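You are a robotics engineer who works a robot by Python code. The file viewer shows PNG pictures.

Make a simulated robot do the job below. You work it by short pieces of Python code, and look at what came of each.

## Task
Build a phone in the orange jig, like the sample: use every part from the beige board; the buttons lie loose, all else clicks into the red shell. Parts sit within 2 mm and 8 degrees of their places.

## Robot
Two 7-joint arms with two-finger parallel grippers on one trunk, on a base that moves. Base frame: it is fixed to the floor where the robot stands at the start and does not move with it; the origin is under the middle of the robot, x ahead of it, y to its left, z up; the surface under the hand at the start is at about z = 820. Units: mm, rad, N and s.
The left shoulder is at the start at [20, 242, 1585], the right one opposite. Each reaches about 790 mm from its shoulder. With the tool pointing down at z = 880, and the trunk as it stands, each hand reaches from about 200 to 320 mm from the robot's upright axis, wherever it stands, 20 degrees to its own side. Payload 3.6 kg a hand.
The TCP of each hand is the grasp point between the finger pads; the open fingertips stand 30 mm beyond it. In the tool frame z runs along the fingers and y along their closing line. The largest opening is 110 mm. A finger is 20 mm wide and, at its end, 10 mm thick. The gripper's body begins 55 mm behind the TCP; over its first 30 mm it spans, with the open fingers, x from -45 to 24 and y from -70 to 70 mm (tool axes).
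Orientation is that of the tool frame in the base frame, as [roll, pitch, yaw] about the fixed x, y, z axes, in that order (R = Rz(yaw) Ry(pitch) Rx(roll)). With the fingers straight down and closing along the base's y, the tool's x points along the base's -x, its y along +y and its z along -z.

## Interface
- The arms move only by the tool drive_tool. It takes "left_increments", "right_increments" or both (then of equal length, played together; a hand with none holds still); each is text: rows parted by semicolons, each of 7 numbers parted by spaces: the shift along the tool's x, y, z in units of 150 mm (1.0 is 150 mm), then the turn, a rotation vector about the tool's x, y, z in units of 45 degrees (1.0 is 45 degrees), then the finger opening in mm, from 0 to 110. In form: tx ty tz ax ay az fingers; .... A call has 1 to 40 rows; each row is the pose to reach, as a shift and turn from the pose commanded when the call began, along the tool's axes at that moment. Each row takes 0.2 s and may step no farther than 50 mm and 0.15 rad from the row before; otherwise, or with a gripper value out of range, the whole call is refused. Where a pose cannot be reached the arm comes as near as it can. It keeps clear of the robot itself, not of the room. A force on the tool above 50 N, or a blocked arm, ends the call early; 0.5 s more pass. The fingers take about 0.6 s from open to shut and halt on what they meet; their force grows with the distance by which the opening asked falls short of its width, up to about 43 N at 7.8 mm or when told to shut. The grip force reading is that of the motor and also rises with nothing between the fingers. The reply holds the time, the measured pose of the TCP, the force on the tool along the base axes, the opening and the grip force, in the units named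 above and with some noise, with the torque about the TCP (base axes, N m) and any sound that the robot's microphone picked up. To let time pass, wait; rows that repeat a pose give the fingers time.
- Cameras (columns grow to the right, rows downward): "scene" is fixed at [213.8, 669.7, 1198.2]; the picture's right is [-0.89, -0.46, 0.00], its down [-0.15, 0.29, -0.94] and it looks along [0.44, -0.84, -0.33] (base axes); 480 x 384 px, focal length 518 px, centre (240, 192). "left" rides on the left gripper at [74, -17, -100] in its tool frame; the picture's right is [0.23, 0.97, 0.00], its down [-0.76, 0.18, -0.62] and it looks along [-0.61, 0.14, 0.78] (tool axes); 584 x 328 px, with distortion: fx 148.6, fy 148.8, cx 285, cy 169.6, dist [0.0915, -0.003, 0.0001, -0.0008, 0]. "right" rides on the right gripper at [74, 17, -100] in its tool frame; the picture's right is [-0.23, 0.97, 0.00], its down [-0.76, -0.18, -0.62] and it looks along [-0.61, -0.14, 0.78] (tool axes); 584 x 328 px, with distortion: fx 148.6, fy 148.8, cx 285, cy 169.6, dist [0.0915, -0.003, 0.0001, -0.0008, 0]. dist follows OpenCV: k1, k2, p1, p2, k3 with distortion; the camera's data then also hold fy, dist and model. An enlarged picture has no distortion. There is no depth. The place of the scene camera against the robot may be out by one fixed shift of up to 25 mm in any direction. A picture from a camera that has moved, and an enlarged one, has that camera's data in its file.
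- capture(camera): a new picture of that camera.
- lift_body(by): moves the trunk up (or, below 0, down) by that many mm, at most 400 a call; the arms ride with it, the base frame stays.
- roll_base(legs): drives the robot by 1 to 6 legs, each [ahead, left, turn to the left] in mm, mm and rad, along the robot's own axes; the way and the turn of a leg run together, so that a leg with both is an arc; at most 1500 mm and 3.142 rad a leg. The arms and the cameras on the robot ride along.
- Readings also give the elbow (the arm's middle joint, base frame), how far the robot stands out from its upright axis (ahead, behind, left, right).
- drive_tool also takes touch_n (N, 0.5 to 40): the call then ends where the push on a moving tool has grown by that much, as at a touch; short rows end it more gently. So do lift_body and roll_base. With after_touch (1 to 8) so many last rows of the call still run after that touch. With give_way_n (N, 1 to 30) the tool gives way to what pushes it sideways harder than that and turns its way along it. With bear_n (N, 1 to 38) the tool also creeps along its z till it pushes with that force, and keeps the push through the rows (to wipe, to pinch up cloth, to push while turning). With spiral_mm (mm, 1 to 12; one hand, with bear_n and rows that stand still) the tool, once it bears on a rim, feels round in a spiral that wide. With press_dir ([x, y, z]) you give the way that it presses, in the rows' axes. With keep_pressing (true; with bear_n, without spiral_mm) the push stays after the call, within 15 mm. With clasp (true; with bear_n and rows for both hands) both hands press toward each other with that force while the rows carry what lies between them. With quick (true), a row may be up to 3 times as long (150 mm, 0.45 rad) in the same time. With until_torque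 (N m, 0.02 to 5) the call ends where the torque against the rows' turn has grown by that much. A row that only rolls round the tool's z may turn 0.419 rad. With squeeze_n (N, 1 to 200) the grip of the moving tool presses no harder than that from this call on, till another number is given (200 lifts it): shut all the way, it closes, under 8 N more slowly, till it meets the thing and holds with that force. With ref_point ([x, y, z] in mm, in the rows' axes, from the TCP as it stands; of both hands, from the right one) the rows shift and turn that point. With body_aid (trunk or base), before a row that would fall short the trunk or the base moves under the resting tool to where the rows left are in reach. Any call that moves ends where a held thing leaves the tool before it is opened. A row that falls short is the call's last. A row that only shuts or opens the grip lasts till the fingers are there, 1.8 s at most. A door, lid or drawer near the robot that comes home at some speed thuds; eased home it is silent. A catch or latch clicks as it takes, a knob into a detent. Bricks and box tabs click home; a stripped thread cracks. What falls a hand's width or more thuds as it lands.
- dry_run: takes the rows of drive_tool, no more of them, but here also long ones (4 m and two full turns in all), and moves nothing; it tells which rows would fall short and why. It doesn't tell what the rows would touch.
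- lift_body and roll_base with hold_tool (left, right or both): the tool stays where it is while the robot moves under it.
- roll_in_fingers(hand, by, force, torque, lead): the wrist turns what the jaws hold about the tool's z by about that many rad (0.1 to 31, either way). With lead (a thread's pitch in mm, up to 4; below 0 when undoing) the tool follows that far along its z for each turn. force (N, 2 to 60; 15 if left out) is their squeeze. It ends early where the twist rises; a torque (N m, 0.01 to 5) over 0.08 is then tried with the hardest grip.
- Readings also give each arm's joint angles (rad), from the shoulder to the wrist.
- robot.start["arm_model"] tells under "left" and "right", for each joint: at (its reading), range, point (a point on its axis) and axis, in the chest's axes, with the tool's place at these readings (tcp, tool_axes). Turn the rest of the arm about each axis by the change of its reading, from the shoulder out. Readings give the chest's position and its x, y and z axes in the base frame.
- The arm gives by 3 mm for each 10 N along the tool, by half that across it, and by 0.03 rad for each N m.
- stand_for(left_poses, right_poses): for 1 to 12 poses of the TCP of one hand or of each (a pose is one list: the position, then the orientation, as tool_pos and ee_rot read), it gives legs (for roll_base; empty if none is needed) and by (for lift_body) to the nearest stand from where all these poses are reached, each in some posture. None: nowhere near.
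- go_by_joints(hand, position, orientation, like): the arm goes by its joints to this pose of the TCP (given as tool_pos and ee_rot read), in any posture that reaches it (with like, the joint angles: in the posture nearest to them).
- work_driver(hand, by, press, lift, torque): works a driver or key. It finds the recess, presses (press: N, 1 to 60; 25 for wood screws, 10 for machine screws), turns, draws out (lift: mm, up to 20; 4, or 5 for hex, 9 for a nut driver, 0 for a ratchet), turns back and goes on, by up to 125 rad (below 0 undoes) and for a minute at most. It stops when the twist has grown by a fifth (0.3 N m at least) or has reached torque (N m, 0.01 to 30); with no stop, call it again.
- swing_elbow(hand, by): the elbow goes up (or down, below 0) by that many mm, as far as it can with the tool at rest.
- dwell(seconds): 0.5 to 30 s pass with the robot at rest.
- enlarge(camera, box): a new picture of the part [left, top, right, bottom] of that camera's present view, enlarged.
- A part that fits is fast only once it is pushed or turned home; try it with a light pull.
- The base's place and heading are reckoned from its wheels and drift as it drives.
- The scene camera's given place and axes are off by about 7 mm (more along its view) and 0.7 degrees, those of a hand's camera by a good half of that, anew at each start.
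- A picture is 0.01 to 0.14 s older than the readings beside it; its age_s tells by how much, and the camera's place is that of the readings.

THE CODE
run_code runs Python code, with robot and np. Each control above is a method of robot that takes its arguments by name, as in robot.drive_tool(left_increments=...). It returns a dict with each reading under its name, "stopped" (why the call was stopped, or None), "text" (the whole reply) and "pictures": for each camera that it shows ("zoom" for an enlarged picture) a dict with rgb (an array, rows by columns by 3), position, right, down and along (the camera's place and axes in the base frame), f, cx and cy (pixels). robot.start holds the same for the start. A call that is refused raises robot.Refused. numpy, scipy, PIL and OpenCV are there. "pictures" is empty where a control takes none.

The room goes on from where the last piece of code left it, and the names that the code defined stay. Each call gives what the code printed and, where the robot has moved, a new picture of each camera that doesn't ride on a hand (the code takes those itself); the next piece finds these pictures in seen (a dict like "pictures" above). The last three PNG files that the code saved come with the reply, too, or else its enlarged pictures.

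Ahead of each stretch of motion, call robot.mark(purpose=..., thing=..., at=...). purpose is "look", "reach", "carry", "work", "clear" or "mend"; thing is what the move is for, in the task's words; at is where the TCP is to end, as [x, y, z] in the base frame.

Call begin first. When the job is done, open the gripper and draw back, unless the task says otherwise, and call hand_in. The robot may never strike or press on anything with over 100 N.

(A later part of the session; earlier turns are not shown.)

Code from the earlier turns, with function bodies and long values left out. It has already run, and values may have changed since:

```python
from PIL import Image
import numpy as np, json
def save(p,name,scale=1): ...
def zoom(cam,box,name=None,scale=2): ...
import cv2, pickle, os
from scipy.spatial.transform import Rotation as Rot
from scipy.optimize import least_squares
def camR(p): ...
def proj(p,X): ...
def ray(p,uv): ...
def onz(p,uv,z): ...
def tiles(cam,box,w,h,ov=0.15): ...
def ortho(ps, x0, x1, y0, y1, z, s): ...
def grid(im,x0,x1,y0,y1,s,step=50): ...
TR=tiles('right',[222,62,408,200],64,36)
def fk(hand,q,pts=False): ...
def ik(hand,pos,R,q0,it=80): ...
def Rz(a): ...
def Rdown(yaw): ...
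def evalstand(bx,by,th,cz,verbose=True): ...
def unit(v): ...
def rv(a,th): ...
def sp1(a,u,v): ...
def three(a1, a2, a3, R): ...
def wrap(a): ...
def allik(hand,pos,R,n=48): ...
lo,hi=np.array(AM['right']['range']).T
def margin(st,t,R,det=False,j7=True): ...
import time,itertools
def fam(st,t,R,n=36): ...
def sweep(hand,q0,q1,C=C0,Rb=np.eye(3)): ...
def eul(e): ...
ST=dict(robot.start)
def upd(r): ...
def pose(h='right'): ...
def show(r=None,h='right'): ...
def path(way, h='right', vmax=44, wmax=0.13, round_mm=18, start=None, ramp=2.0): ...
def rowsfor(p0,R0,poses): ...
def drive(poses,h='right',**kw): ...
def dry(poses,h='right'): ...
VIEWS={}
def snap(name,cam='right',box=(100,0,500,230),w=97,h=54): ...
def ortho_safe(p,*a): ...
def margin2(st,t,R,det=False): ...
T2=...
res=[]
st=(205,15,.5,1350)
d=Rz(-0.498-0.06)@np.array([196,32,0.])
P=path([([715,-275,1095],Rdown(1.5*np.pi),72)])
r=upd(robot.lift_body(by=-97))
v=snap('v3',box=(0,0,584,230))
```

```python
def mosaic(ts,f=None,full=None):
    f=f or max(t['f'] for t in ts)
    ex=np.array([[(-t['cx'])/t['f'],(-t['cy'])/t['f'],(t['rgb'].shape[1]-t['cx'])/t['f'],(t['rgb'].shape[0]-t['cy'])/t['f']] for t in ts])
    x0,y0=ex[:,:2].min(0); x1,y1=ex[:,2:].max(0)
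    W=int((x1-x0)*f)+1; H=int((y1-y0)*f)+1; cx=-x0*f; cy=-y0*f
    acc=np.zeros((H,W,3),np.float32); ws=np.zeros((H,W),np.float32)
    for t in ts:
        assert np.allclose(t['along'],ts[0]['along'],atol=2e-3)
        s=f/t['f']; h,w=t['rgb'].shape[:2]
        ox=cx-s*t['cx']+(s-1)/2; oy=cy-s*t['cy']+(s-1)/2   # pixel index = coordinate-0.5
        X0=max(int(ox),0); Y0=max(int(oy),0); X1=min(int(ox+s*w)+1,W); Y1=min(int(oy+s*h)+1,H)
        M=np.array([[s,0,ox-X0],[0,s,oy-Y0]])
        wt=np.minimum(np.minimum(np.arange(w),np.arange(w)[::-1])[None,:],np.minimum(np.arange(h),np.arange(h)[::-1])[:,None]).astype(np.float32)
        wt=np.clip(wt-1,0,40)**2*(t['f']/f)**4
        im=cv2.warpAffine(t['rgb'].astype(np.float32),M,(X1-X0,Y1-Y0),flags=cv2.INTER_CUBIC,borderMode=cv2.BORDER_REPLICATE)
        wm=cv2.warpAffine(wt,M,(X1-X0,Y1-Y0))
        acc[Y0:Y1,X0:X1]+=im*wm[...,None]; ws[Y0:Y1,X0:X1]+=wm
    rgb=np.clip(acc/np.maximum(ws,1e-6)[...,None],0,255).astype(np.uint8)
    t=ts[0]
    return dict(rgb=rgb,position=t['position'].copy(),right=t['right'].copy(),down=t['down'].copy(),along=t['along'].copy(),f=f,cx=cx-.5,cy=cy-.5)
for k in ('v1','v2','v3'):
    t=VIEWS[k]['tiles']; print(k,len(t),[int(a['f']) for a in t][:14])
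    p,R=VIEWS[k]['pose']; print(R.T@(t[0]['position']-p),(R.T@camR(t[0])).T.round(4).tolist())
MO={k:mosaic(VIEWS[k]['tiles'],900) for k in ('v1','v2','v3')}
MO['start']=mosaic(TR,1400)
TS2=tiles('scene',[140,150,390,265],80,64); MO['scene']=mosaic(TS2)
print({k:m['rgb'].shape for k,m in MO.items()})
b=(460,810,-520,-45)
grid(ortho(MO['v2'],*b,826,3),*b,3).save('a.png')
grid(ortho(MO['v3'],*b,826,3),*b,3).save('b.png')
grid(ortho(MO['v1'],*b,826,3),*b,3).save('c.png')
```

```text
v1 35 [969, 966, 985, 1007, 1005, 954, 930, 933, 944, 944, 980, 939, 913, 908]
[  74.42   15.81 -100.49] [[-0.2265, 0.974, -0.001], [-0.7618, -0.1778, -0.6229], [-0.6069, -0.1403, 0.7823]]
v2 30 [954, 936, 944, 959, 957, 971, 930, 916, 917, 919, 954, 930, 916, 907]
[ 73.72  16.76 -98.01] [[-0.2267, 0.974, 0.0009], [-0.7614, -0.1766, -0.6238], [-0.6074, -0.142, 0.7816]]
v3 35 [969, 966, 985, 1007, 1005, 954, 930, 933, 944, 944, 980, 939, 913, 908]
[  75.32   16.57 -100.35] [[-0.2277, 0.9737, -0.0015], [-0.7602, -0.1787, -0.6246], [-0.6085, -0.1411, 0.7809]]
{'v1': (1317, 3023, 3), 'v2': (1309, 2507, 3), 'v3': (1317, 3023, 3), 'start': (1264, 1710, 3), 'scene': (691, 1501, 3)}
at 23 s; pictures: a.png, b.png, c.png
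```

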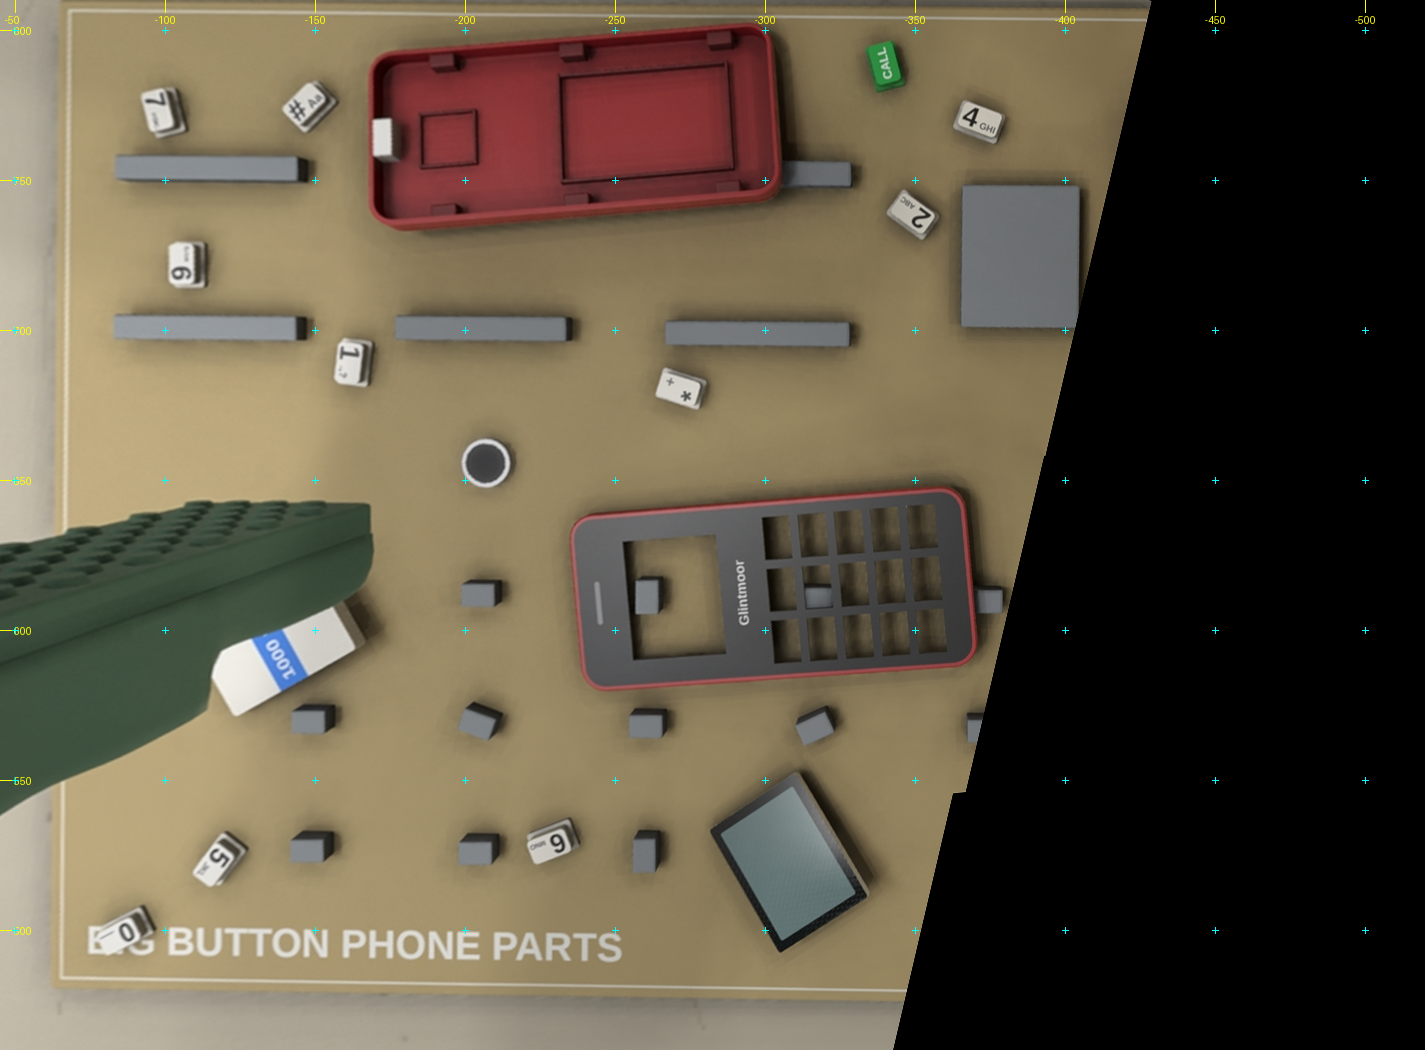

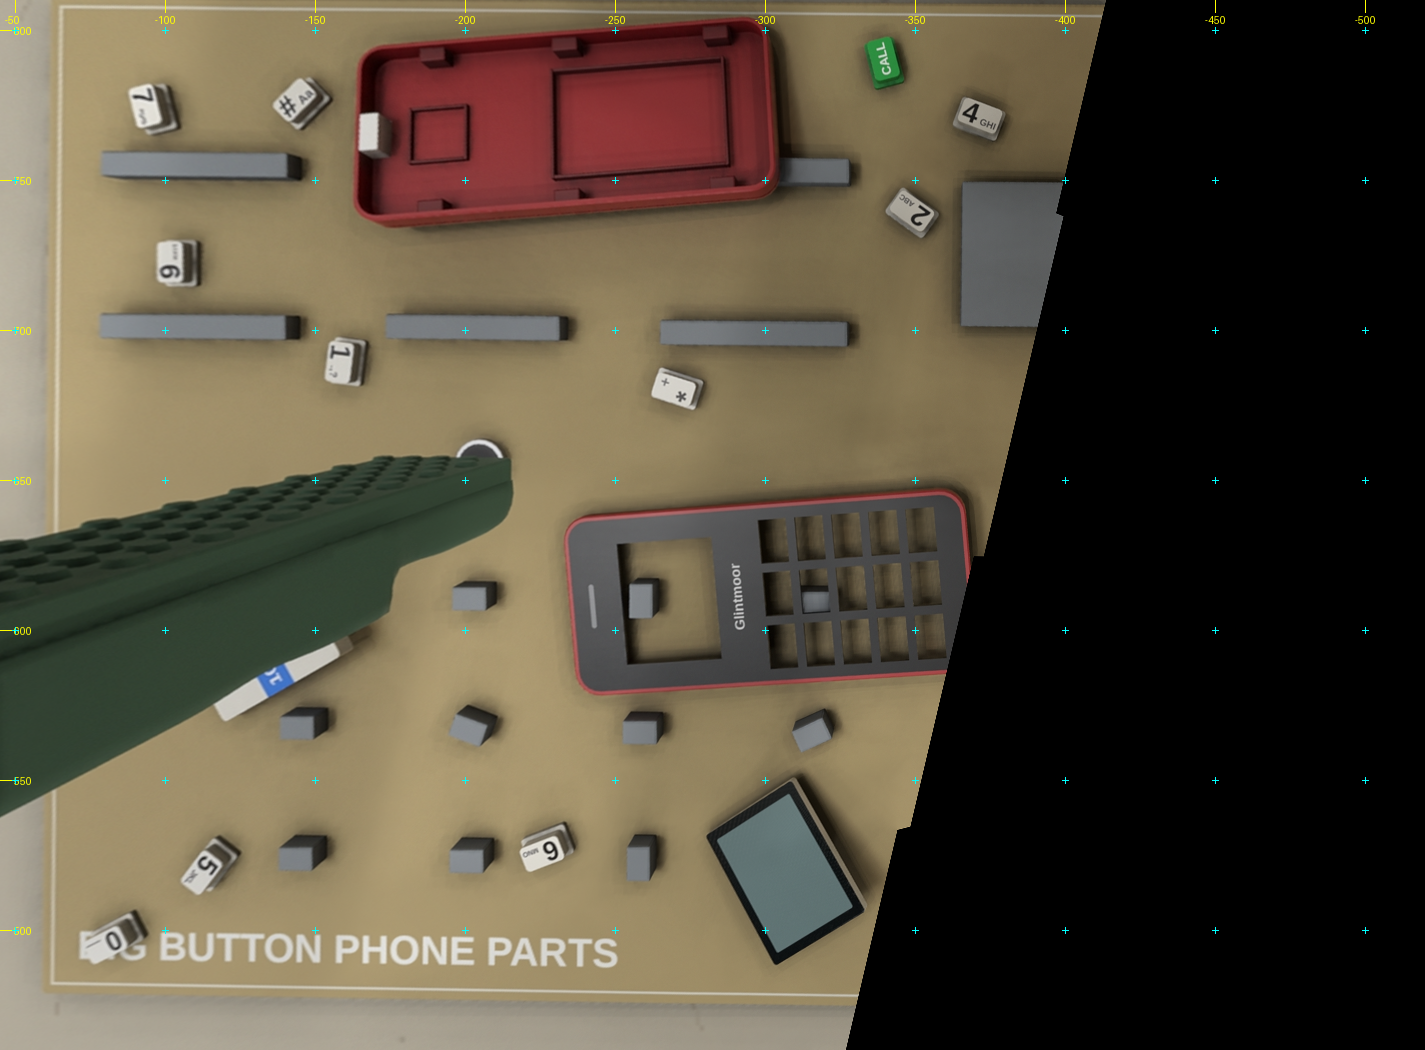

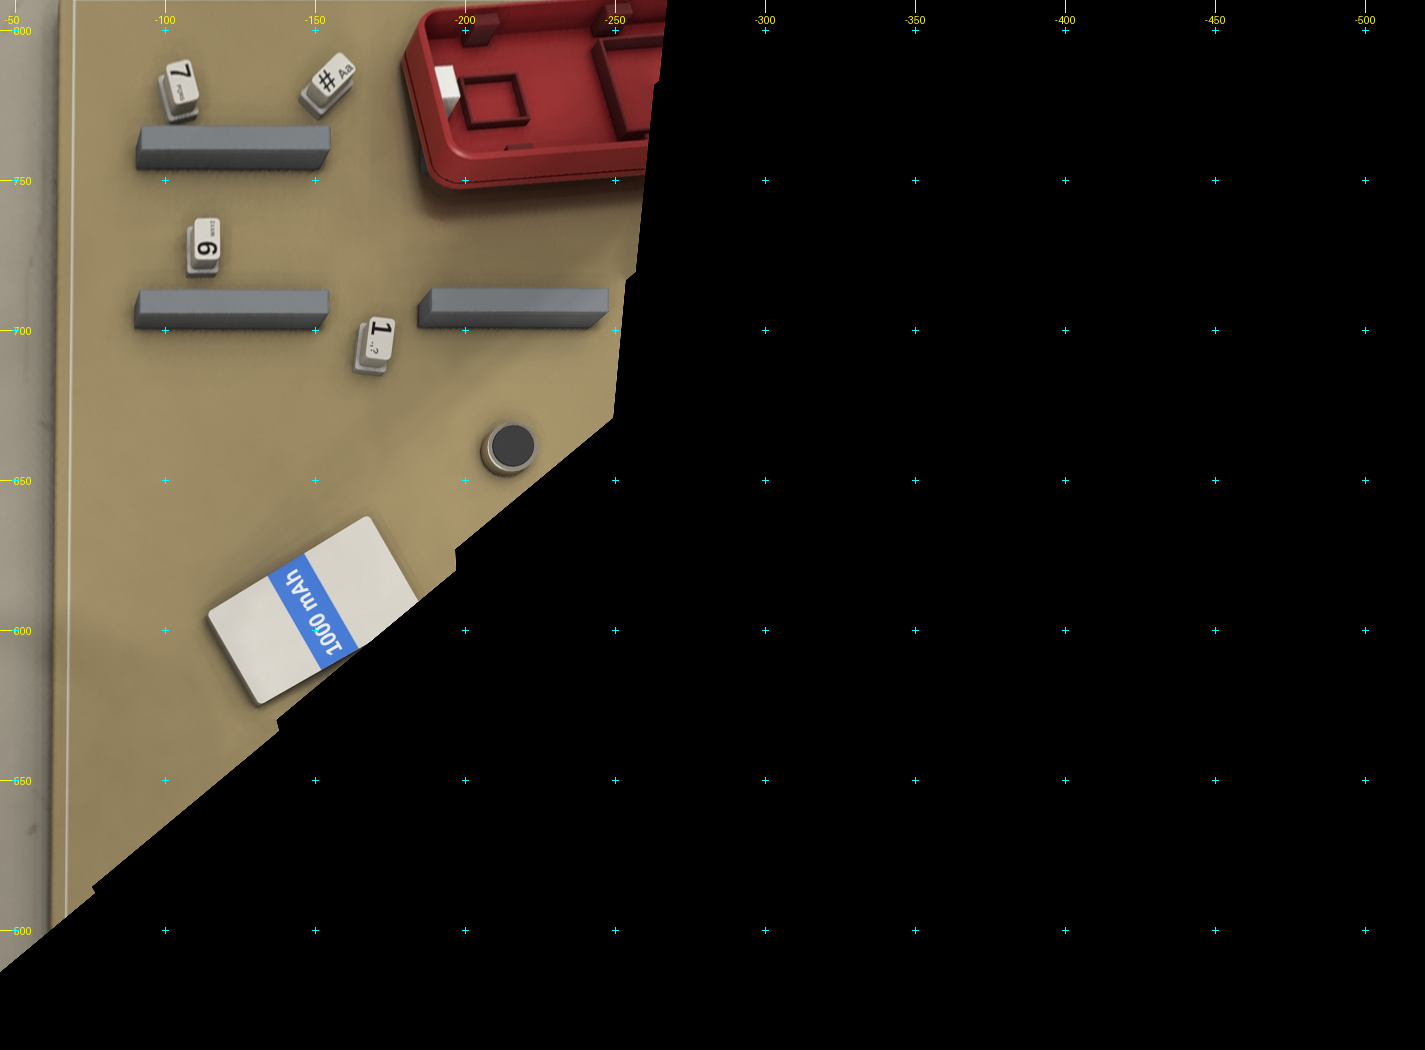

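```python
ref=robot.enlarge(camera='right',box=[230,70,327,124])['pictures']['zoom']
g0=cv2.cvtColor(ref['rgb'],cv2.COLOR_RGB2GRAY).astype(np.float32)
print(ST['right_tool_pos'],ref['position'],ref['along'].round(4).tolist())
for i in range(4):
    r=upd(robot.dwell(seconds=0.5))
    z=robot.enlarge(camera='right',box=[230,70,327,124])['pictures']['zoom']
    g=cv2.cvtColor(z['rgb'],cv2.COLOR_RGB2GRAY).astype(np.float32)
    print(ST['time_s'],ST['right_tool_pos'],ST['right_ee_rot'],z['position'],z['along'].round(4).tolist(),np.round(cv2.phaseCorrelate(g0,g)[0],2),ST['right_joint angles'],ST['chest position'],ST['right_force'])
```

```text
[714.9, -275.6, 999.0] [ 698.4 -351.  1099.3] [0.1406, 0.6091, -0.7806]
23.2 [715.0, -275.8, 998.7] [3.14, 0.001, -1.572] [ 698.5 -351.2 1098.9] [0.1404, 0.6091, -0.7806] [-0.1   1.17] [-0.731, 1.082, 0.572, 1.841, 1.693, -1.714, -0.433] [206.1, 40.1, 1355.2] [-0.1, -0.5, -0.6]
23.7 [715.1, -275.7, 998.6] [3.14, 0.001, -1.572] [ 698.6 -351.1 1098.9] [0.1404, 0.6091, -0.7806] [0.06 0.99] [-0.731, 1.082, 0.572, 1.841, 1.693, -1.714, -0.433] [206.2, 40.2, 1355.2] [0.2, -0.5, -0.3]
24.2 [715.1, -275.7, 998.6] [3.14, 0.001, -1.572] [ 698.6 -351.1 1098.8] [0.1404, 0.6091, -0.7806] [0.02 0.99] [-0.731, 1.082, 0.572, 1.841, 1.693, -1.714, -0.433] [206.2, 40.2, 1355.2] [-0.3, -0.5, 0.5]
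24.7 [715.1, -275.7, 998.5] [3.14, 0.001, -1.572] [ 698.6 -351.1 1098.8] [0.1403, 0.6091, -0.7807] [0.02 1.05] [-0.731, 1.082, 0.572, 1.841, 1.693, -1.714, -0.435] [206.2, 40.2, 1355.2] [-0.9, 0.4, -0.4]
at 25 s; pictures: scene, 291_zoom.png, 293_zoom.png, 295_zoom.png
```

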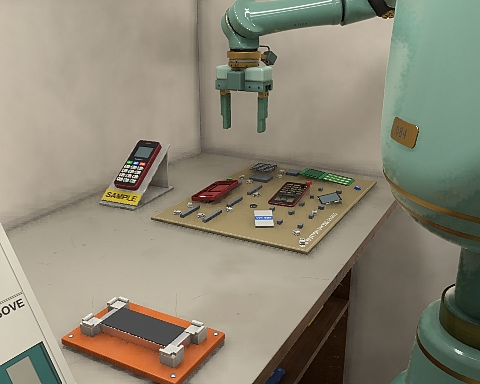

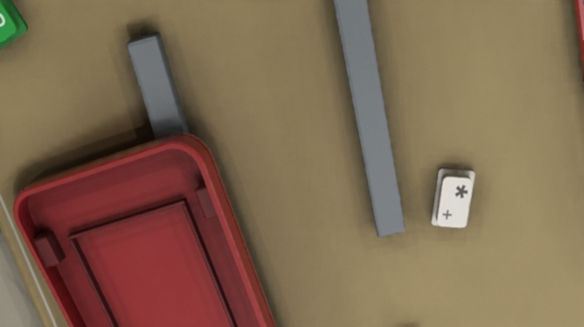

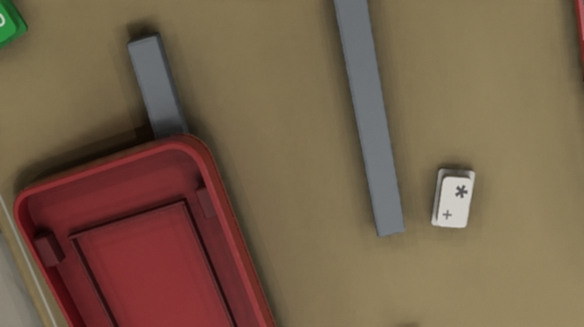

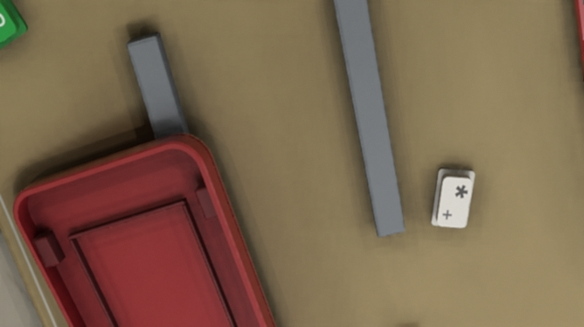

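```python
from scipy.ndimage import map_coordinates
def prep(m,sig=0.8):
    if '_f' not in m: m['_f']=cv2.GaussianBlur(m['rgb'].astype(np.float32),(0,0),sig)
    return m['_f']
def samp(m,uv):
    sh=uv.shape[:-1]; u=uv.reshape(-1,2).astype(np.float32); n=len(u); k=1000; pad=(-n)%k
    u=np.vstack([u,np.zeros((pad,2),np.float32)]).reshape(-1,k,2)
    return cv2.remap(prep(m),u[...,0],u[...,1],cv2.INTER_LINEAR,borderValue=0).reshape(-1,3)[:n].reshape(*sh,3)
def findedge(m,uv,nrm,r,pol=None):
    t=np.arange(-r-1,r+1.01,.5); tg=np.c_[-nrm[:,1],nrm[:,0]]
    pr=sum(samp(m,uv[:,None]+t[None,:,None]*nrm[:,None]+s*tg[:,None]) for s in(-1.5,0,1.5))/3
    bad=(pr.sum(-1)<1).any(1)
    d=pr[:,3:-1]-pr[:,1:-3]; tt=t[2:-2]
    if pol is None: g=np.linalg.norm(d,axis=-1)
    else:
        pn=np.linalg.norm(pol,axis=1); g=np.where((pn>0)[:,None],np.maximum((d*(pol/np.maximum(pn,1e-9)[:,None])[:,None]).sum(-1),0),np.linalg.norm(d,axis=-1))
    pk=np.zeros_like(g,bool); pk[:,1:-1]=(g[:,1:-1]>=g[:,:-2])&(g[:,1:-1]>g[:,2:])
    sc=np.where(pk,np.sqrt(g)*np.exp(-tt**2/(2*(r/1.3)**2)),0); i=np.clip(sc.argmax(1),1,len(tt)-2); a=np.arange(len(uv))
    g0,g1,g2=g[a,i-1],g[a,i],g[a,i+1]; den=g0-2*g1+g2
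    off=tt[i]+.5*np.clip(.5*(g0-g2)/np.where(den<-1e-6,den,-1e6),-1,1)
    return off,np.where(bad|(sc.max(1)<=0),0,g1)
# an edge set: points P, tangents T, normals of the two faces N1,N2, polarity
def seg(a,b,n1,n2=None,n=6,m=.12,pol=(0,0,0),hide=0.0):
    a=np.array(a,float); b=np.array(b,float); s=np.linspace(m,1-m,n)[:,None]; o=np.ones((n,1))
    return np.hstack([a+s*(b-a),o*(b-a)/max(np.linalg.norm(b-a),1e-9),o*np.array(n1),o*np.array(n1 if n2 is None else n2),o*np.array(pol)])
UP=(0,0,1)
def rect(L,W,z,c=(0,0),n=6,m=.12,kind='top',pol=(0,0,0),sides='xXyY',nW=None):
    # counter-clockwise; pol = colour outside minus colour inside. kind: top (seen from above), foot (seen if outer side is), infoot (seen if inner side is)
    x0,x1,y0,y1=c[0]-L/2,c[0]+L/2,c[1]-W/2,c[1]+W/2; E=[]
    for k,a,b,o in (('y',(x0,y0),(x1,y0),(0,-1,0)),('X',(x1,y0),(x1,y1),(1,0,0)),('Y',(x1,y1),(x0,y1),(0,1,0)),('x',(x0,y1),(x0,y0),(-1,0,0))):
        if k not in sides: continue
        o=np.array(o,float); n1={'top':UP,'foot':o,'infoot':-o,'sil':-o}[kind]
        l=L if k in 'yY' else W
        E.append(seg((*a,z),(*b,z),n1,None,n if (k in 'yY' or nW is None) else nW,m if m<.5 else m/l,pol))
    return np.vstack(E)
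def circle(rad,z,c=(0,0),n=24,kind='top',pol=(0,0,0),a0=0,a1=2*np.pi):
    a=a0+(np.arange(n)+.5)*(a1-a0)/n; o=np.c_[np.cos(a),np.sin(a),0*a]; N=np.tile(UP,(n,1)) if kind=='top' else (o if kind=='foot' else -o)
    return np.hstack([o*rad+[c[0],c[1],z],np.c_[-np.sin(a),np.cos(a),0*a],N,N,np.tile(pol,(n,1))])
def xf(E,p,R):
    return np.hstack([E[:,:3]@R.T+p,E[:,3:6]@R.T,E[:,6:9]@R.T,E[:,9:12]@R.T,E[:,12:]])
def box(L,W,H,n=5):
    return np.vstack([rect(L,W,0,n=n,m=.2),rect(L,W,-H,n=n,m=.2,kind='foot')])
def vis(m,E,thr=.12):
    v=unit(m['position']-E[:,:3]); uv=proj(m,E[:,:3]); h,w=m['rgb'].shape[:2]
    ok=(((v*E[:,6:9]).sum(1)>thr)|((v*E[:,9:12]).sum(1)>thr))&(uv[:,0]>5)&(uv[:,1]>5)&(uv[:,0]<w-6)&(uv[:,1]<h-6)&((E[:,:3]-m['position'])@m['along']>5)
    if m.get('mask') is not None:
        i=np.clip(uv.round().astype(int),0,[w-1,h-1]); ok&=~m['mask'][i[:,1],i[:,0]]
    t=unit(proj(m,E[:,:3]+.1*E[:,3:6])-uv); nr=np.c_[-t[:,1],t[:,0]]
    return ok,uv,nr
def coarse(m,E,r,step=1):
    ok,uv,nr=vis(m,E)
    if ok.sum()<6: return None,0
    uv=uv[ok]; nr=nr[ok]; pol=E[ok,12:15]; pn=np.linalg.norm(pol,axis=1); s=np.arange(-r,r+.1,step); S=np.stack(np.meshgrid(s,s),-1).reshape(-1,2)
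    d=samp(m,uv[None]+S[:,None]+nr[None])-samp(m,uv[None]+S[:,None]-nr[None])
    g=np.where(pn>0,np.maximum((d*(pol/np.maximum(pn,1e-9)[:,None])).sum(-1),0),np.linalg.norm(d,axis=-1))
    sc=np.sqrt(g).mean(1); i=sc.argmax(); return S[i],sc[i]
def fit(model,x0,views,free=None,radii=(6,4,2.5,2),prior=None,gmin=5,verbose=False):
    x=np.array(x0,float); free=np.arange(len(x)) if free is None else np.array(free)
    for r in radii:
        obs=[]
        for m in views:
            E=model(x,m); ok,uv,nr=vis(m,E); idx=np.where(ok)[0]
            if len(idx)==0: continue
            off,g=findedge(m,uv[idx],nr[idx],r,E[idx,12:15]); k=g>gmin; idx=idx[k]
            obs.append((m,idx,uv[idx]+off[k,None]*nr[idx],nr[idx],np.minimum(g[k]/20,1)**.5*m.get('w',1)))
        def res(v):
            y=x.copy(); y[free]=v
            o=[((proj(m,model(y,m)[idx,:3])-t)*nr).sum(1)*w for m,idx,t,nr,w in obs if len(idx)]
            if prior is not None: o.append(np.atleast_1d(prior(y)))
            return np.concatenate(o)
        s=least_squares(res,x[free],loss='cauchy',f_scale=max(r/4,.5),x_scale='jac',max_nfev=25); x[free]=s.x
    rr=res(s.x); info=dict(n=[len(o[1]) for o in obs],med=float(np.median(abs(rr))),inl=float((abs(rr)<1).mean()))
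    try: info['sd']=np.sqrt(np.diag(np.linalg.inv(s.jac.T@s.jac)))*.5
    except Exception: info['sd']=None
    if verbose: print(x,{k:(np.round(v,2) if v is not None else None) for k,v in info.items()})
    return x,info
def overlay(m,Es,name=None,pad=40,size=900,box=None,allpts=False):
    if isinstance(Es,np.ndarray): Es=[Es]
    U=[vis(m,E) for E in Es]; uv=np.vstack([u[1][u[0]] if not allpts else u[1] for u in U])
    x0,y0,x1,y1=box if box is not None else np.r_[uv.min(0)-pad,uv.max(0)+pad].astype(int)
    s=size/max(x1-x0,y1-y0); M=np.array([[s,0,-x0*s],[0,s,-y0*s]])
    im=cv2.warpAffine(m['rgb'],M,(int((x1-x0)*s),int((y1-y0)*s)),flags=cv2.INTER_CUBIC)
    for (ok,u,nr),col in zip(U,itertools.cycle([(0,255,255),(255,255,0),(255,0,255),(0,255,0)])):
        for q,n in zip(u[ok],nr[ok]):
            c=(q-[x0,y0])*s; t=np.array([-n[1],n[0]])*3
            cv2.line(im,tuple(((c-t)*16).astype(int).tolist()),tuple(((c+t)*16).astype(int).tolist()),col,1,cv2.LINE_AA,4)
    if name: Image.fromarray(im).save(name)
    return im
def sheet(ims,name,cols=2):
    h=max(i.shape[0] for i in ims); w=max(i.shape[1] for i in ims); rows=-(-len(ims)//cols)
    S=np.zeros((rows*h,cols*w,3),np.uint8)
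    for k,i in enumerate(ims): S[k//cols*h:k//cols*h+i.shape[0],k%cols*w:k%cols*w+i.shape[1]]=i
    Image.fromarray(S).save(name)
# rests: first guess from view v2 (top-face centres seen on the plane z=826)
c2=MO['v2']['position']
def lift(xy,z0,z1,c=c2): X=np.array([*xy,z0],float); return c+(X-c)*(z1-c[2])/(z0-c[2])
PED=[((754.3,-113.5),60,8,90),((701,-113),60,8,90),((700.5,-205),60,8,90),((699,-297.5),60,8,90),((612,-204),10,7.5,90),((611.5,-260.5),11,7.5,0),((570,-147.5),10,7.5,90),((568.5,-260),10,7.5,90),((527.5,-147.5),10,7.5,90),((526.5,-203.5),10,7.5,90),((525.5,-259.5),11,7.5,0),((724.7,-385),46,38.5,0)]
ims=[]; P0=[]
for (xy,L,W,a) in PED:
    c=lift(xy,826,834); mdl=lambda x,m: xf(box(x[3],x[4],x[6]),[x[0],x[1],x[5]],Rz(x[2]))
    x,info=fit(mdl,[c[0],c[1],np.radians(a),L,W,834,8],[MO['v2']],free=[0,1,2,3,4],radii=(4,3,2,1.5))
    print(x,info['n'],'%.2f'%info['med']); P0.append(x); ims.append(overlay(MO['v2'],mdl(x,0),size=330,pad=10))
sheet(ims,'a.png',4)
```

```text
[ 752.79 -118.85    1.56   59.54    7.36  834.      8.  ] [22] 0.07
[ 700.67 -118.39    1.56   59.53    7.4   834.      8.  ] [21] 0.08
[  873.47 11923.19     1.56 24325.74  -168.27   834.       8.  ] [2] 0.11
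[ 698.77 -298.61    1.56   59.91    7.56  834.      8.  ] [20] 0.09
[ 613.33 -207.38    1.56   10.65    7.24  834.      8.  ] [30] 0.36
[ 612.71 -262.59   -0.     10.79    7.48  834.      8.  ] [27] 0.14
[ 571.98 -152.04    1.57   10.67    7.17  834.      8.  ] [30] 0.29
[ 570.6  -262.19    1.56   10.75    7.2   834.      8.  ] [28] 0.17
[ 530.01 -151.68    1.59   10.66    7.2   834.      8.  ] [29] 0.18
[ 529.26 -206.55    1.58   10.64    7.27  834.      8.  ] [26] 0.16
[ 528.45 -261.72   -0.     10.84    7.29  834.      8.  ] [23] 0.07
[ 723.93 -384.42   -0.01   46.19   38.19  834.      8.  ] [20] 0.09
at 25 s; pictures: a.png
```

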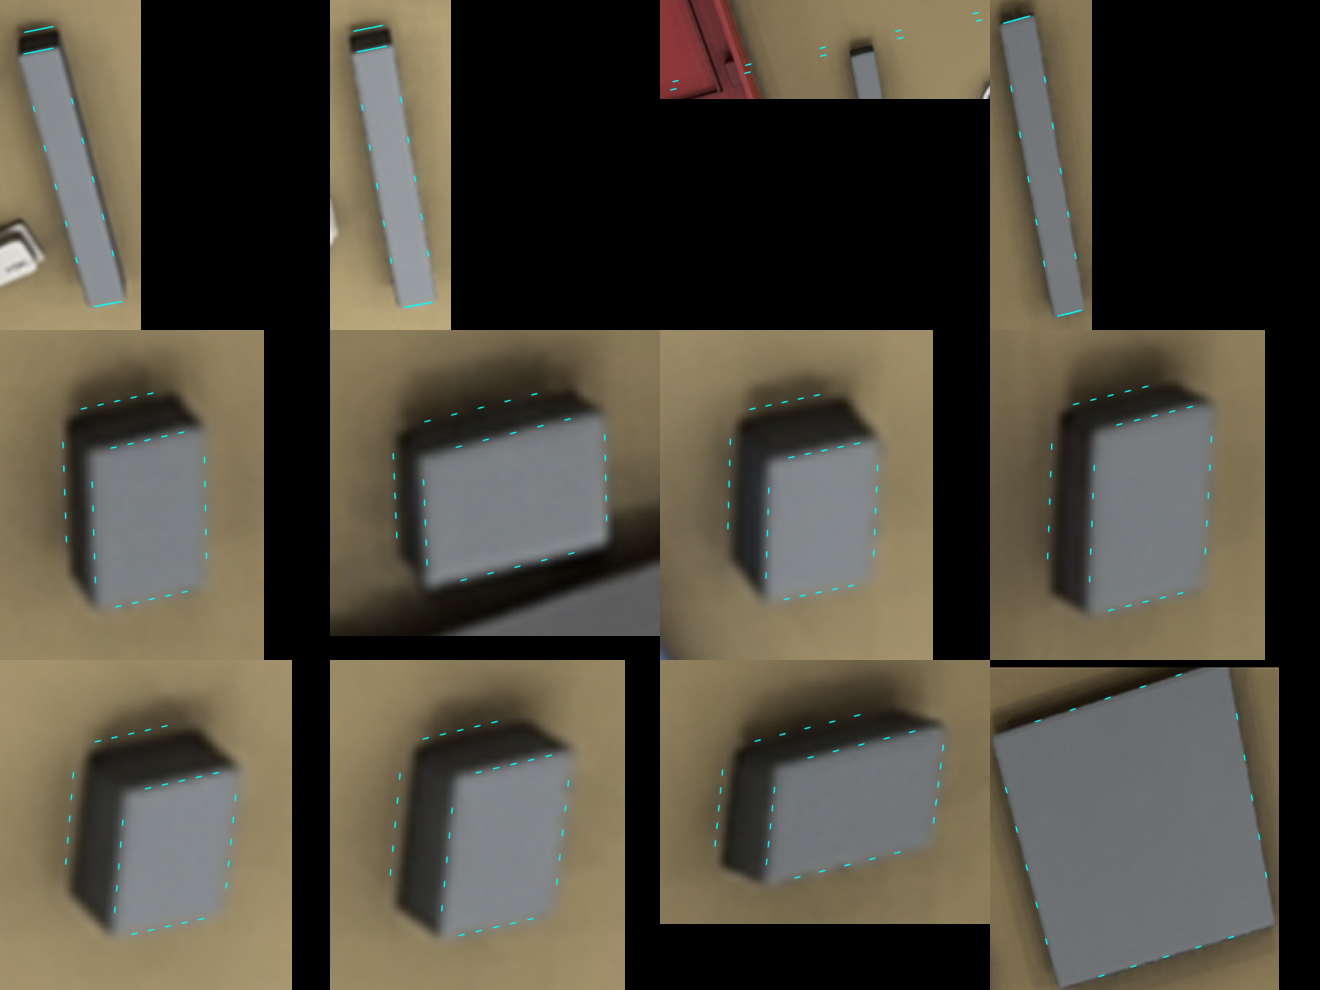

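```python
PEDS=[[752.8,-118.9,1.56,59.7,7.5],[700.7,-118.4,1.56,59.7,7.5],[699.7,-208.5,1.56,59.7,7.5],[698.8,-298.6,1.56,59.7,7.5],
[613.3,-207.4,1.56,10.7,7.3],[572,-152,1.56,10.7,7.3],[570.6,-262.2,1.56,10.7,7.3],[530,-151.7,1.56,10.7,7.3],[529.3,-206.6,1.56,10.7,7.3],[528.5,-261.7,-.01,10.7,7.3],[723.9,-384.4,-.01,46.2,38.2],
[571.3,-207,1.56-.38,10.7,7.3],[570,-317,1.56+.42,10.7,7.3],[569.3,-372.3,1.56,10.7,7.3],[527.3,-372,-.01,10.7,7.3]]
def pedcenter(m,pd,r=14,z=834):
    mdl=lambda x,m: xf(box(pd[3],pd[4],7),[x[0],x[1],z],Rz(pd[2]))
    E=mdl(pd,0)
    if vis(m,E)[0].sum()<18: return None
    s,sc=coarse(m,E,r)
    c=onz(m,proj(m,[pd[0],pd[1],z])+s,z)[0]
    try: x,info=fit(mdl,c[:2],[m],radii=(2.5,2,1.5))
    except Exception: return None
    if info['inl']<.75 or info['n'][0]<.8*vis(m,mdl(x,0))[0].sum() or info['sd'] is None or info['sd'].max()>.5: return None
    return proj(m,[x[0],x[1],z])[0],x-np.array(pd[:2]),info['med']
OBS={}
for k,r in (('v1',30),('v2',6),('v3',14),('start',30),('scene',50)):
    for j,pd in enumerate(PEDS):
        o=pedcenter(MO[k],pd,r)
        if o is not None: OBS[k,j]=o[0]; print(k,j,o[1],'%.2f'%o[2],end=' | ')
    print()
```

```text
v1 0 [ 2.84 -0.82] 0.09 | v1 1 [ 2.16 -0.8 ] 0.16 | v1 2 [ 3.6  -4.73] 0.27 | 
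v2 0 [-0.    0.14] 0.22 | v2 1 [-0.04  0.13] 0.24 | v2 2 [0.74 2.14] 0.06 | v2 3 [-0.04 -0.06] 0.22 | v2 4 [ 0.09 -0.08] 0.09 | v2 5 [ 0.04 -0.11] 0.09 | v2 6 [ 0.04 -0.05] 0.10 | v2 7 [-0.02 -0.01] 0.13 | v2 8 [-0.09 -0.04] 0.14 | v2 9 [-0.03 -0.02] 0.06 | v2 10 [ 0.03 -0.02] 0.07 | v2 11 [-0.06 -0.07] 0.17 | v2 12 [-0.12 -0.35] 0.17 | 
v3 0 [0.62 2.07] 0.16 | v3 1 [0.33 2.17] 0.20 | v3 2 [1.12 3.36] 0.05 | v3 4 [-0.34  1.54] 0.14 | v3 5 [-0.85  1.98] 0.14 | v3 6 [-0.94  1.15] 0.19 | v3 7 [-1.31  2.12] 0.09 | v3 8 [-1.38  1.62] 0.17 | v3 9 [-1.35  1.15] 0.18 | v3 11 [-0.96  1.58] 0.26 | v3 12 [-1.15  0.43] 0.35 | 
start 2 [-4.41  0.51] 0.20 | start 3 [-5.67 -1.4 ] 0.24 | start 4 [-4.49 -0.98] 0.19 | start 5 [-4.5  -0.47] 0.17 | start 6 [-4.72 -0.75] 0.14 | start 7 [-4.58 -0.02] 0.27 | start 8 [-4.76 -0.38] 0.34 | start 9 [-4.81 -0.58] 0.13 | start 10 [-5.62 -1.55] 0.18 | start 11 [-4.54 -0.64] 0.28 | start 12 [-5.04 -1.16] 0.13 | start 13 [-5.17 -1.05] 0.15 | start 14 [-5.26 -0.74] 0.18 | 
scene 5 [-13.89   5.52] 0.29 | scene 7 [-12.66   5.67] 0.35 | scene 8 [-13.24   7.58] 0.40 | scene 9 [-13.8    9.71] 0.35 | scene 10 [ 16.31 -64.52] 0.29 | scene 11 [-14.54   7.46] 0.28 | scene 12 [-16.17  11.81] 0.20 | scene 13 [ 21.67 -10.98] 0.36 |
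at 25 s; pictures: none, as the robot has not moved
```

```python
RAW={k:(MO[k]['position'].copy(),camR(MO[k])) for k in MO}
def setcam(m,p,R):
    m=m; m['position']=np.array(p); m['right'],m['down'],m['along']=R[:,0].copy(),R[:,1].copy(),R[:,2].copy(); return m
def pin(m,p,R,X):
    c=(np.atleast_2d(X)-p)@R; return c[:,:2]/c[:,2:]*m['f']+[m['cx'],m['cy']]
for j in (10,13): OBS.pop(('scene',j),None)
RC0=camR(dict(right=[-0.2268,0.9739,0],down=[-0.7613,-0.1775,-0.6236],along=[-0.6074,-0.1413,0.7817])); TC0=np.array([74.3,16.6,-99.5])
def campose(k,x,mode):
    if k=='scene':
        p,R=RAW[k]; return p+x[6:9],Rot.from_rotvec(x[9:12]).as_matrix()@R
    if mode=='cam':
        p,R=RAW[k]; Rt=R@RC0.T; pt=p-Rt@TC0
    else: pt,Rt=VIEWS[k]['pose']
    p=pt+Rt@(TC0+x[:3]); R=Rt@Rot.from_rotvec(x[3:6]).as_matrix()@RC0
    if k=='start':
        Rr=Rot.from_rotvec(x[15:18]).as_matrix(); p=p+x[12:15]; R=Rr@R
    return p,R
def ba(mode,OBS):
    n=len(PEDS); x0=np.r_[np.zeros(18),834,np.array(PEDS)[:,:2].ravel()]
    def res(x):
        X=np.c_[x[19:].reshape(-1,2),np.full(n,x[18])]; C={k:campose(k,x,mode) for k in MO}
        o=[(pin(MO[k],*C[k],X[j])[0]-uv)/.3 for (k,j),uv in OBS.items()]
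        return np.r_[np.concatenate(o),x[:3]/3,x[3:6]/.006,x[6:9]/20,x[9:12]/.012,x[12:15]/[6,6,1],x[15:18]/[.002,.002,.02],(x[19:]-x0[19:])/30]
    s=least_squares(res,x0,loss='soft_l1',x_scale='jac'); r=s.fun[:2*len(OBS)].reshape(-1,2)*.3
    print(mode,'cost %.1f'%s.cost,'he',s.x[:3],s.x[3:6]*1e3,'scene',s.x[6:9],s.x[9:12]*1e3,'start',s.x[12:15],s.x[15:18]*1e3,'z',s.x[18])
    print({k:np.round(np.sqrt((r[[i for i,kk in enumerate(OBS) if kk[0]==k]]**2).mean()),2) for k in MO})
    return s
s1=ba('cam',OBS); s2=ba('tool',OBS)
```

```text
cam cost 99.2 he [-7.94 -2.35  0.63] [-0.17 -6.65  1.2 ] scene [4.75 8.4  6.43] [-4.34 -4.27 10.38] start [ 4.08 11.21 -1.98] [1.27 1.68 5.12] z 841.3649957144878
{'v1': np.float64(2.55), 'v2': np.float64(1.13), 'v3': np.float64(1.36), 'start': np.float64(0.23), 'scene': np.float64(0.08)}
tool cost 107.5 he [ 6.92 11.63 -0.56] [  4.17 -15.56   2.34] scene [-19.86  20.48   8.38] [-5.51 -4.2  11.3 ] start [ -0.44 -11.73   2.58] [ 3.33 12.78  5.13] z 835.9444023541074
{'v1': np.float64(1.06), 'v2': np.float64(1.12), 'v3': np.float64(1.19), 'start': np.float64(0.4), 'scene': np.float64(0.08)}
at 25 s; pictures: none, as the robot has not moved
```

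```python
PEDS[2]=[700.4,-208,1.56,55.8,7.5]
for k,r in (('v1',30),('v2',6),('v3',14),('start',30)):
    o=pedcenter(MO[k],PEDS[2],r); print(k,o)
    if o is not None: OBS[k,2]=o[0]
s1=ba('cam',OBS); s2=ba('tool',OBS)
for s in (s1,s2): print([(k,np.round(r,1).tolist()) for k,r in zip(OBS,s.fun[:2*len(OBS)].reshape(-1,2)*.3) if k[0] in('v1','v2','v3')])
```

```text
v1 (array([248.61, 392.63]), array([ 2.9 , -3.29]), 0.22977235513950894)
v2 (array([1297.95,  664.57]), array([ 0.01, -0.34]), 0.05868877453544687)
v3 (array([1570.93,  782.75]), array([0.39, 0.95]), 0.13194373724923672)
start (array([1046.07,  882.76]), array([-5.15, -1.96]), 0.20771140330667182)
cam cost 23.4 he [-8.88 -5.79  0.29] [ 0.85 -5.19  2.1 ] scene [10.35  8.26  6.47] [-4.24 -4.09  9.11] start [ 6.95 15.27 -2.71] [ 2.65 -0.61  5.08] z 841.6757549427937
{'v1': np.float64(0.16), 'v2': np.float64(0.21), 'v3': np.float64(0.2), 'start': np.float64(0.2), 'scene': np.float64(0.07)}
tool cost 44.9 he [ 4.48  6.69 -0.43] [  6.48 -12.74   2.47] scene [-11.13  17.66   7.56] [-5.31 -3.73 10.5 ] start [ 3.15 -6.06  0.43] [7.25 7.3  5.21] z 836.4084220906177
{'v1': np.float64(0.82), 'v2': np.float64(0.19), 'v3': np.float64(0.36), 'start': np.float64(0.39), 'scene': np.float64(0.08)}
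[(('v1', 0), [-0.0, 0.1]), (('v1', 1), [-0.1, 0.2]), (('v1', 2), [0.1, -0.3]), (('v2', 0), [-0.2, -0.2]), (('v2', 1), [-0.0, 0.0]), (('v2', 2), [-0.7, -0.3]), (('v2', 3), [0.2, 0.1]), (('v2', 4), [-0.3, 0.1]), (('v2', 5), [0.1, 0.2]), (('v2', 6), [0.1, -0.0]), (('v2', 7), [0.3, 0.2]), (('v2', 8), [0.1, 0.1]), (('v2', 9), [0.1, -0.1]), (('v2', 10), [-0.2, -0.0]), (('v2', 11), [-0.1, 0.1]), (('v2', 12), [0.1, -0.1]), (('v3', 0), [0.3, 0.1]), (('v3', 1), [0.7, 0.0]), (('v3', 2), [0.2, 0.2]), (('v3', 4), [0.1, -0.1]), (('v3', 5), [-0.0, -0.1]), (('v3', 6), [-0.1, 0.1]), (('v3', 7), [-0.0, -0.1]), (('v3', 8), [-0.1, -0.1]), (('v3', 9), [-0.0, 0.1]), (('v3', 11), [-0.2, -0.1]), (('v3', 12), [-0.1, 0.0])]
[(('v1', 0), [1.9, -0.5]), (('v1', 1), [-0.2, 0.3]), (('v1', 2), [-0.1, 0.0]), (('v2', 0), [-0.1, 0.0]), (('v2', 1), [0.3, 0.2]), (('v2', 2), [0.0, 0.0]), (('v2', 3), [0.1, 0.3]), (('v2', 4), [-0.2, 0.0]), (('v2', 5), [-0.0, -0.3]), (('v2', 6), [-0.1, 0.3]), (('v2', 7), [0.1, -0.2]), (('v2', 8), [-0.1, 0.0]), (('v2', 9), [-0.1, 0.1]), (('v2', 10), [-0.2, 0.2]), (('v2', 11), [-0.2, 0.1]), (('v2', 12), [-0.2, 0.6]), (('v3', 0), [-0.8, -0.5]), (('v3', 1), [0.1, -0.2]), (('v3', 2), [0.1, -0.1]), (('v3', 4), [-0.1, -0.3]), (('v3', 5), [-0.2, -0.2]), (('v3', 6), [0.1, -0.0]), (('v3', 7), [0.1, 0.1]), (('v3', 8), [0.4, 0.3]), (('v3', 9), [0.9, 0.1]), (('v3', 11), [-0.2, 0.0]), (('v3', 12), [0.5, -0.6])]
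at 25 s; pictures: none, as the robot has not moved
```

```python
def toolcam(m,tc=TC0,Rc=RC0):
    d=dict(rgb=m['rgb'],f=m['f'],cx=m['cx'],cy=m['cy']); 
    if '_f' in m: d['_f']=m['_f']
    return setcam(d,tc,Rc)
def finger(op,sg,w=10,zt=30,z0=-35):
    y=sg*op/2; n=(0,-sg,0)
    return np.vstack([seg((w,y,z0),(w,y,zt),n,n=14,m=.05),seg((-w,y,z0+25),(-w,y,zt),n,n=12,m=.05),seg((-w,y,zt),(w,y,zt),n,n=7)])
ims=[]
for k,op in (('v1',109.8),('v3',72)):
    m=toolcam(MO[k]); m['rgb']=np.clip((m['rgb']/255.)**.6*255,0,255).astype(np.uint8)
    for sg in (-1,1):
        c=proj(m,[0,sg*op/2,12])[0].astype(int)
        ims.append(overlay(m,finger(op,sg),size=680,box=(c[0]-170,c[1]-170,c[0]+170,c[1]+170)))
sheet(ims,'a.png')
```

```text
at 25 s; pictures: a.png
```

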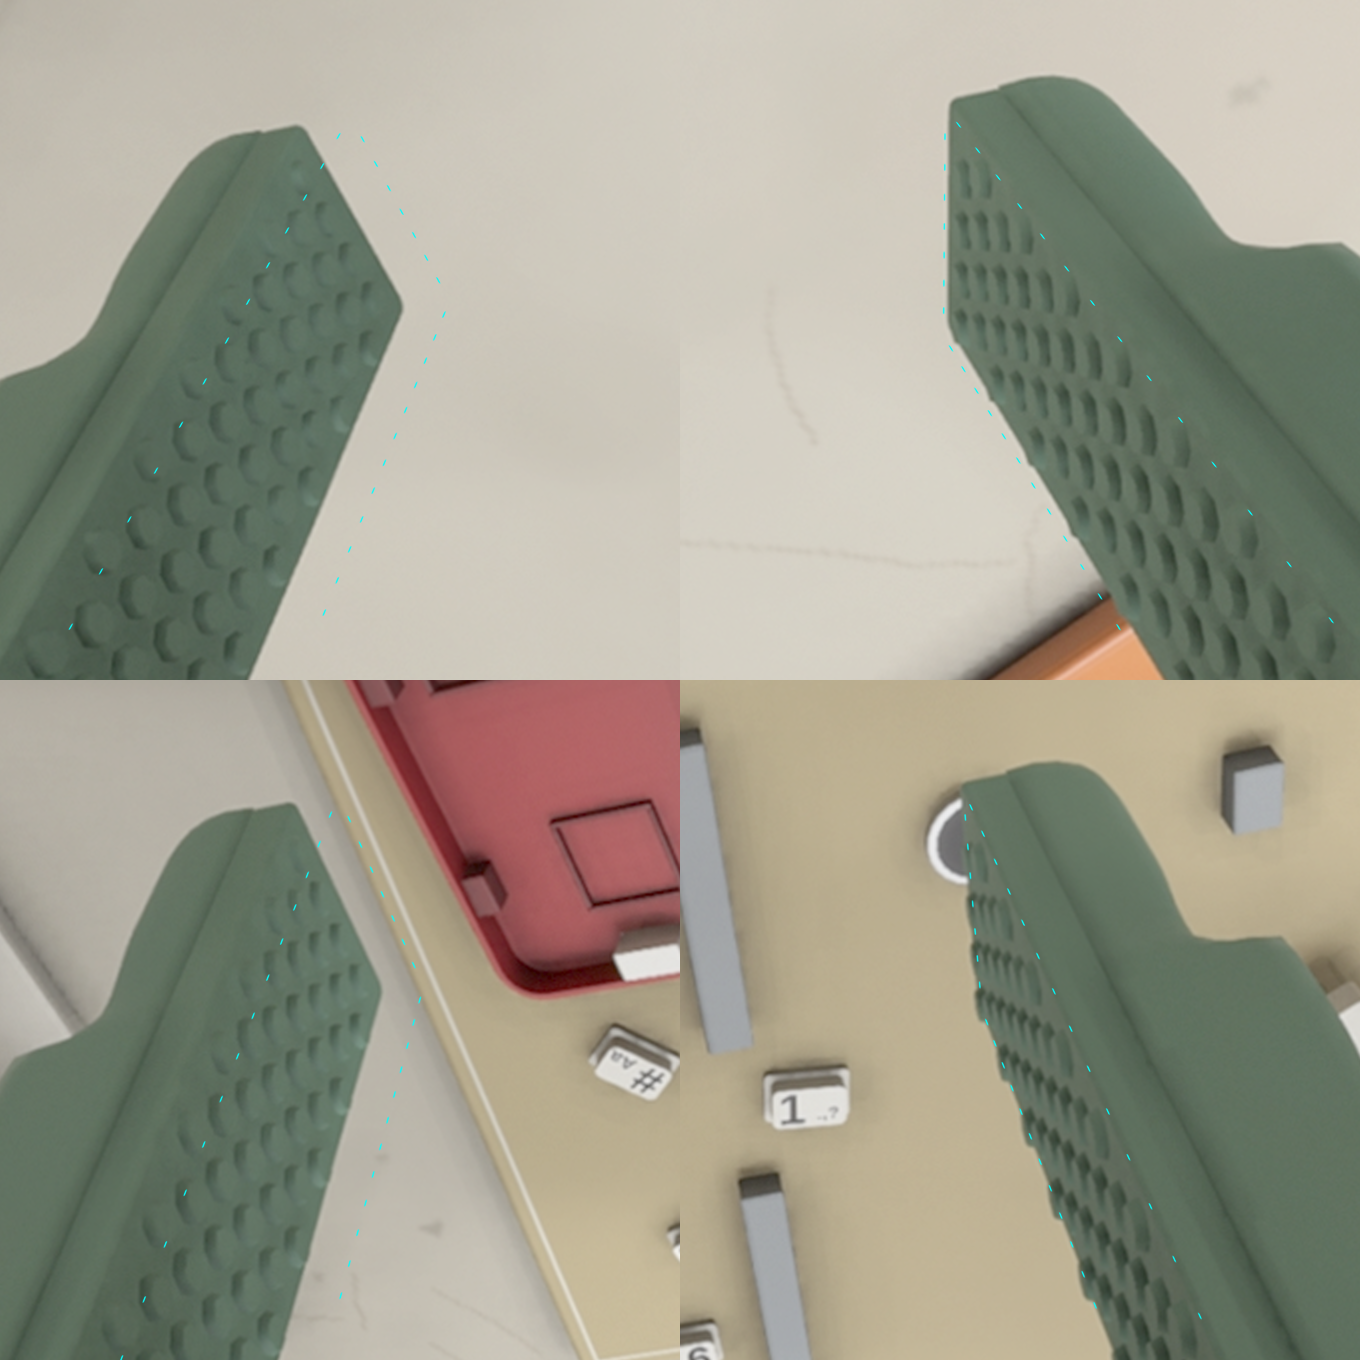

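```python
def fingerE(op,sg,g,w,ts,zt=30):
    y=sg*(op/2+g); n=(1,0,-1); B=(1,1,1); o=-sg
    E=[seg((-w,y,-12),(-w,y,zt-2),n,n=16,m=.02), seg((-w+1.5,y,zt),(w-1.5,y,zt),n,n=8,m=.02), seg((w,y+sg*.9,zt),(w,y+sg*2.6,zt),n,n=3,m=0)]
    if sg>0 and op<90: E=E[2:]
    return np.vstack(E)
def railE(x,z): return seg((x,-40,z),(x,40,z),(1,0,-1),n=30,m=0)
FV=[]
for k,op in (('v1',109.8),('v2',72),('v3',72)):
    m=toolcam(MO[k]); m['op']=op; FV.append(m)
def fmodel(x,m):
    # scene expressed in the nominal camera's frame: true camera = (TC0+x[:3], exp(x[3:6])RC0)
    E=np.vstack([fingerE(m['op'],-1,x[6],x[7],0),fingerE(m['op'],1,x[6],x[7],0),railE(x[8],x[9])])
    Ri=Rot.from_rotvec(x[3:6]).as_matrix().T
    return xf(E,TC0-Ri@(TC0+x[:3]),Ri)
x0=np.array([0,1.3,0,0,0,0,1.5,10,21,-55.])
overlay(FV[0],fmodel(x0,FV[0]),'a.png',size=1400)
```

```text
at 25 s; pictures: a.png
```

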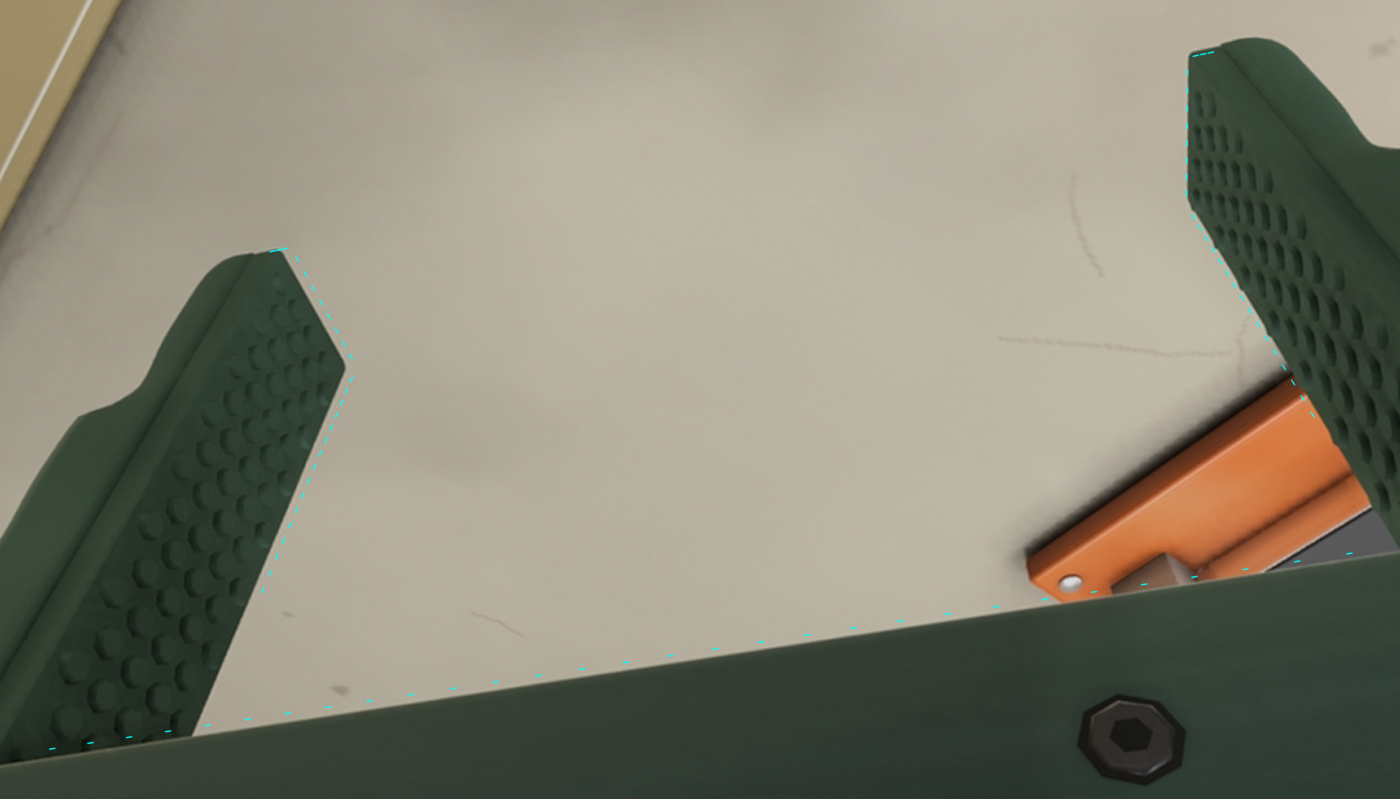

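```python
x0=np.array([0,1.7,0,0,0,0,1.8,10,20.7,-55.])
xF,info=fit(fmodel,x0,FV,free=[0,1,2,3,4,5,6,7,8],radii=(10,6,3,2,1.5),prior=lambda x:np.r_[x[3:6]/.02,(x[7]-10)/2],verbose=True)
print(xF[3:6]*1e3,info['sd'][3:6]*1e3)
ims=[]
for m in (FV[0],FV[2]):
    for sg in (-1,1):
        c=proj(m,[0,sg*m['op']/2,15])[0].astype(int)
        ims.append(overlay(m,fmodel(xF,m),size=600,box=(c[0]-130,c[1]-130,c[0]+130,c[1]+130)))
sheet(ims,'a.png')
```

```text
[ -1.36   1.24   4.09  -0.    -0.01   0.     0.69   9.63  23.04 -55.  ] {'n': array([83, 60, 60]), 'med': np.float64(0.16), 'inl': np.float64(0.9), 'sd': array([0.21, 0.17, 0.29, 0.  , 0.  , 0.  , 0.08, 0.03, 0.26])}
[-2.52 -9.3   2.47] [0.86 1.85 0.78]
at 25 s; pictures: a.png
```

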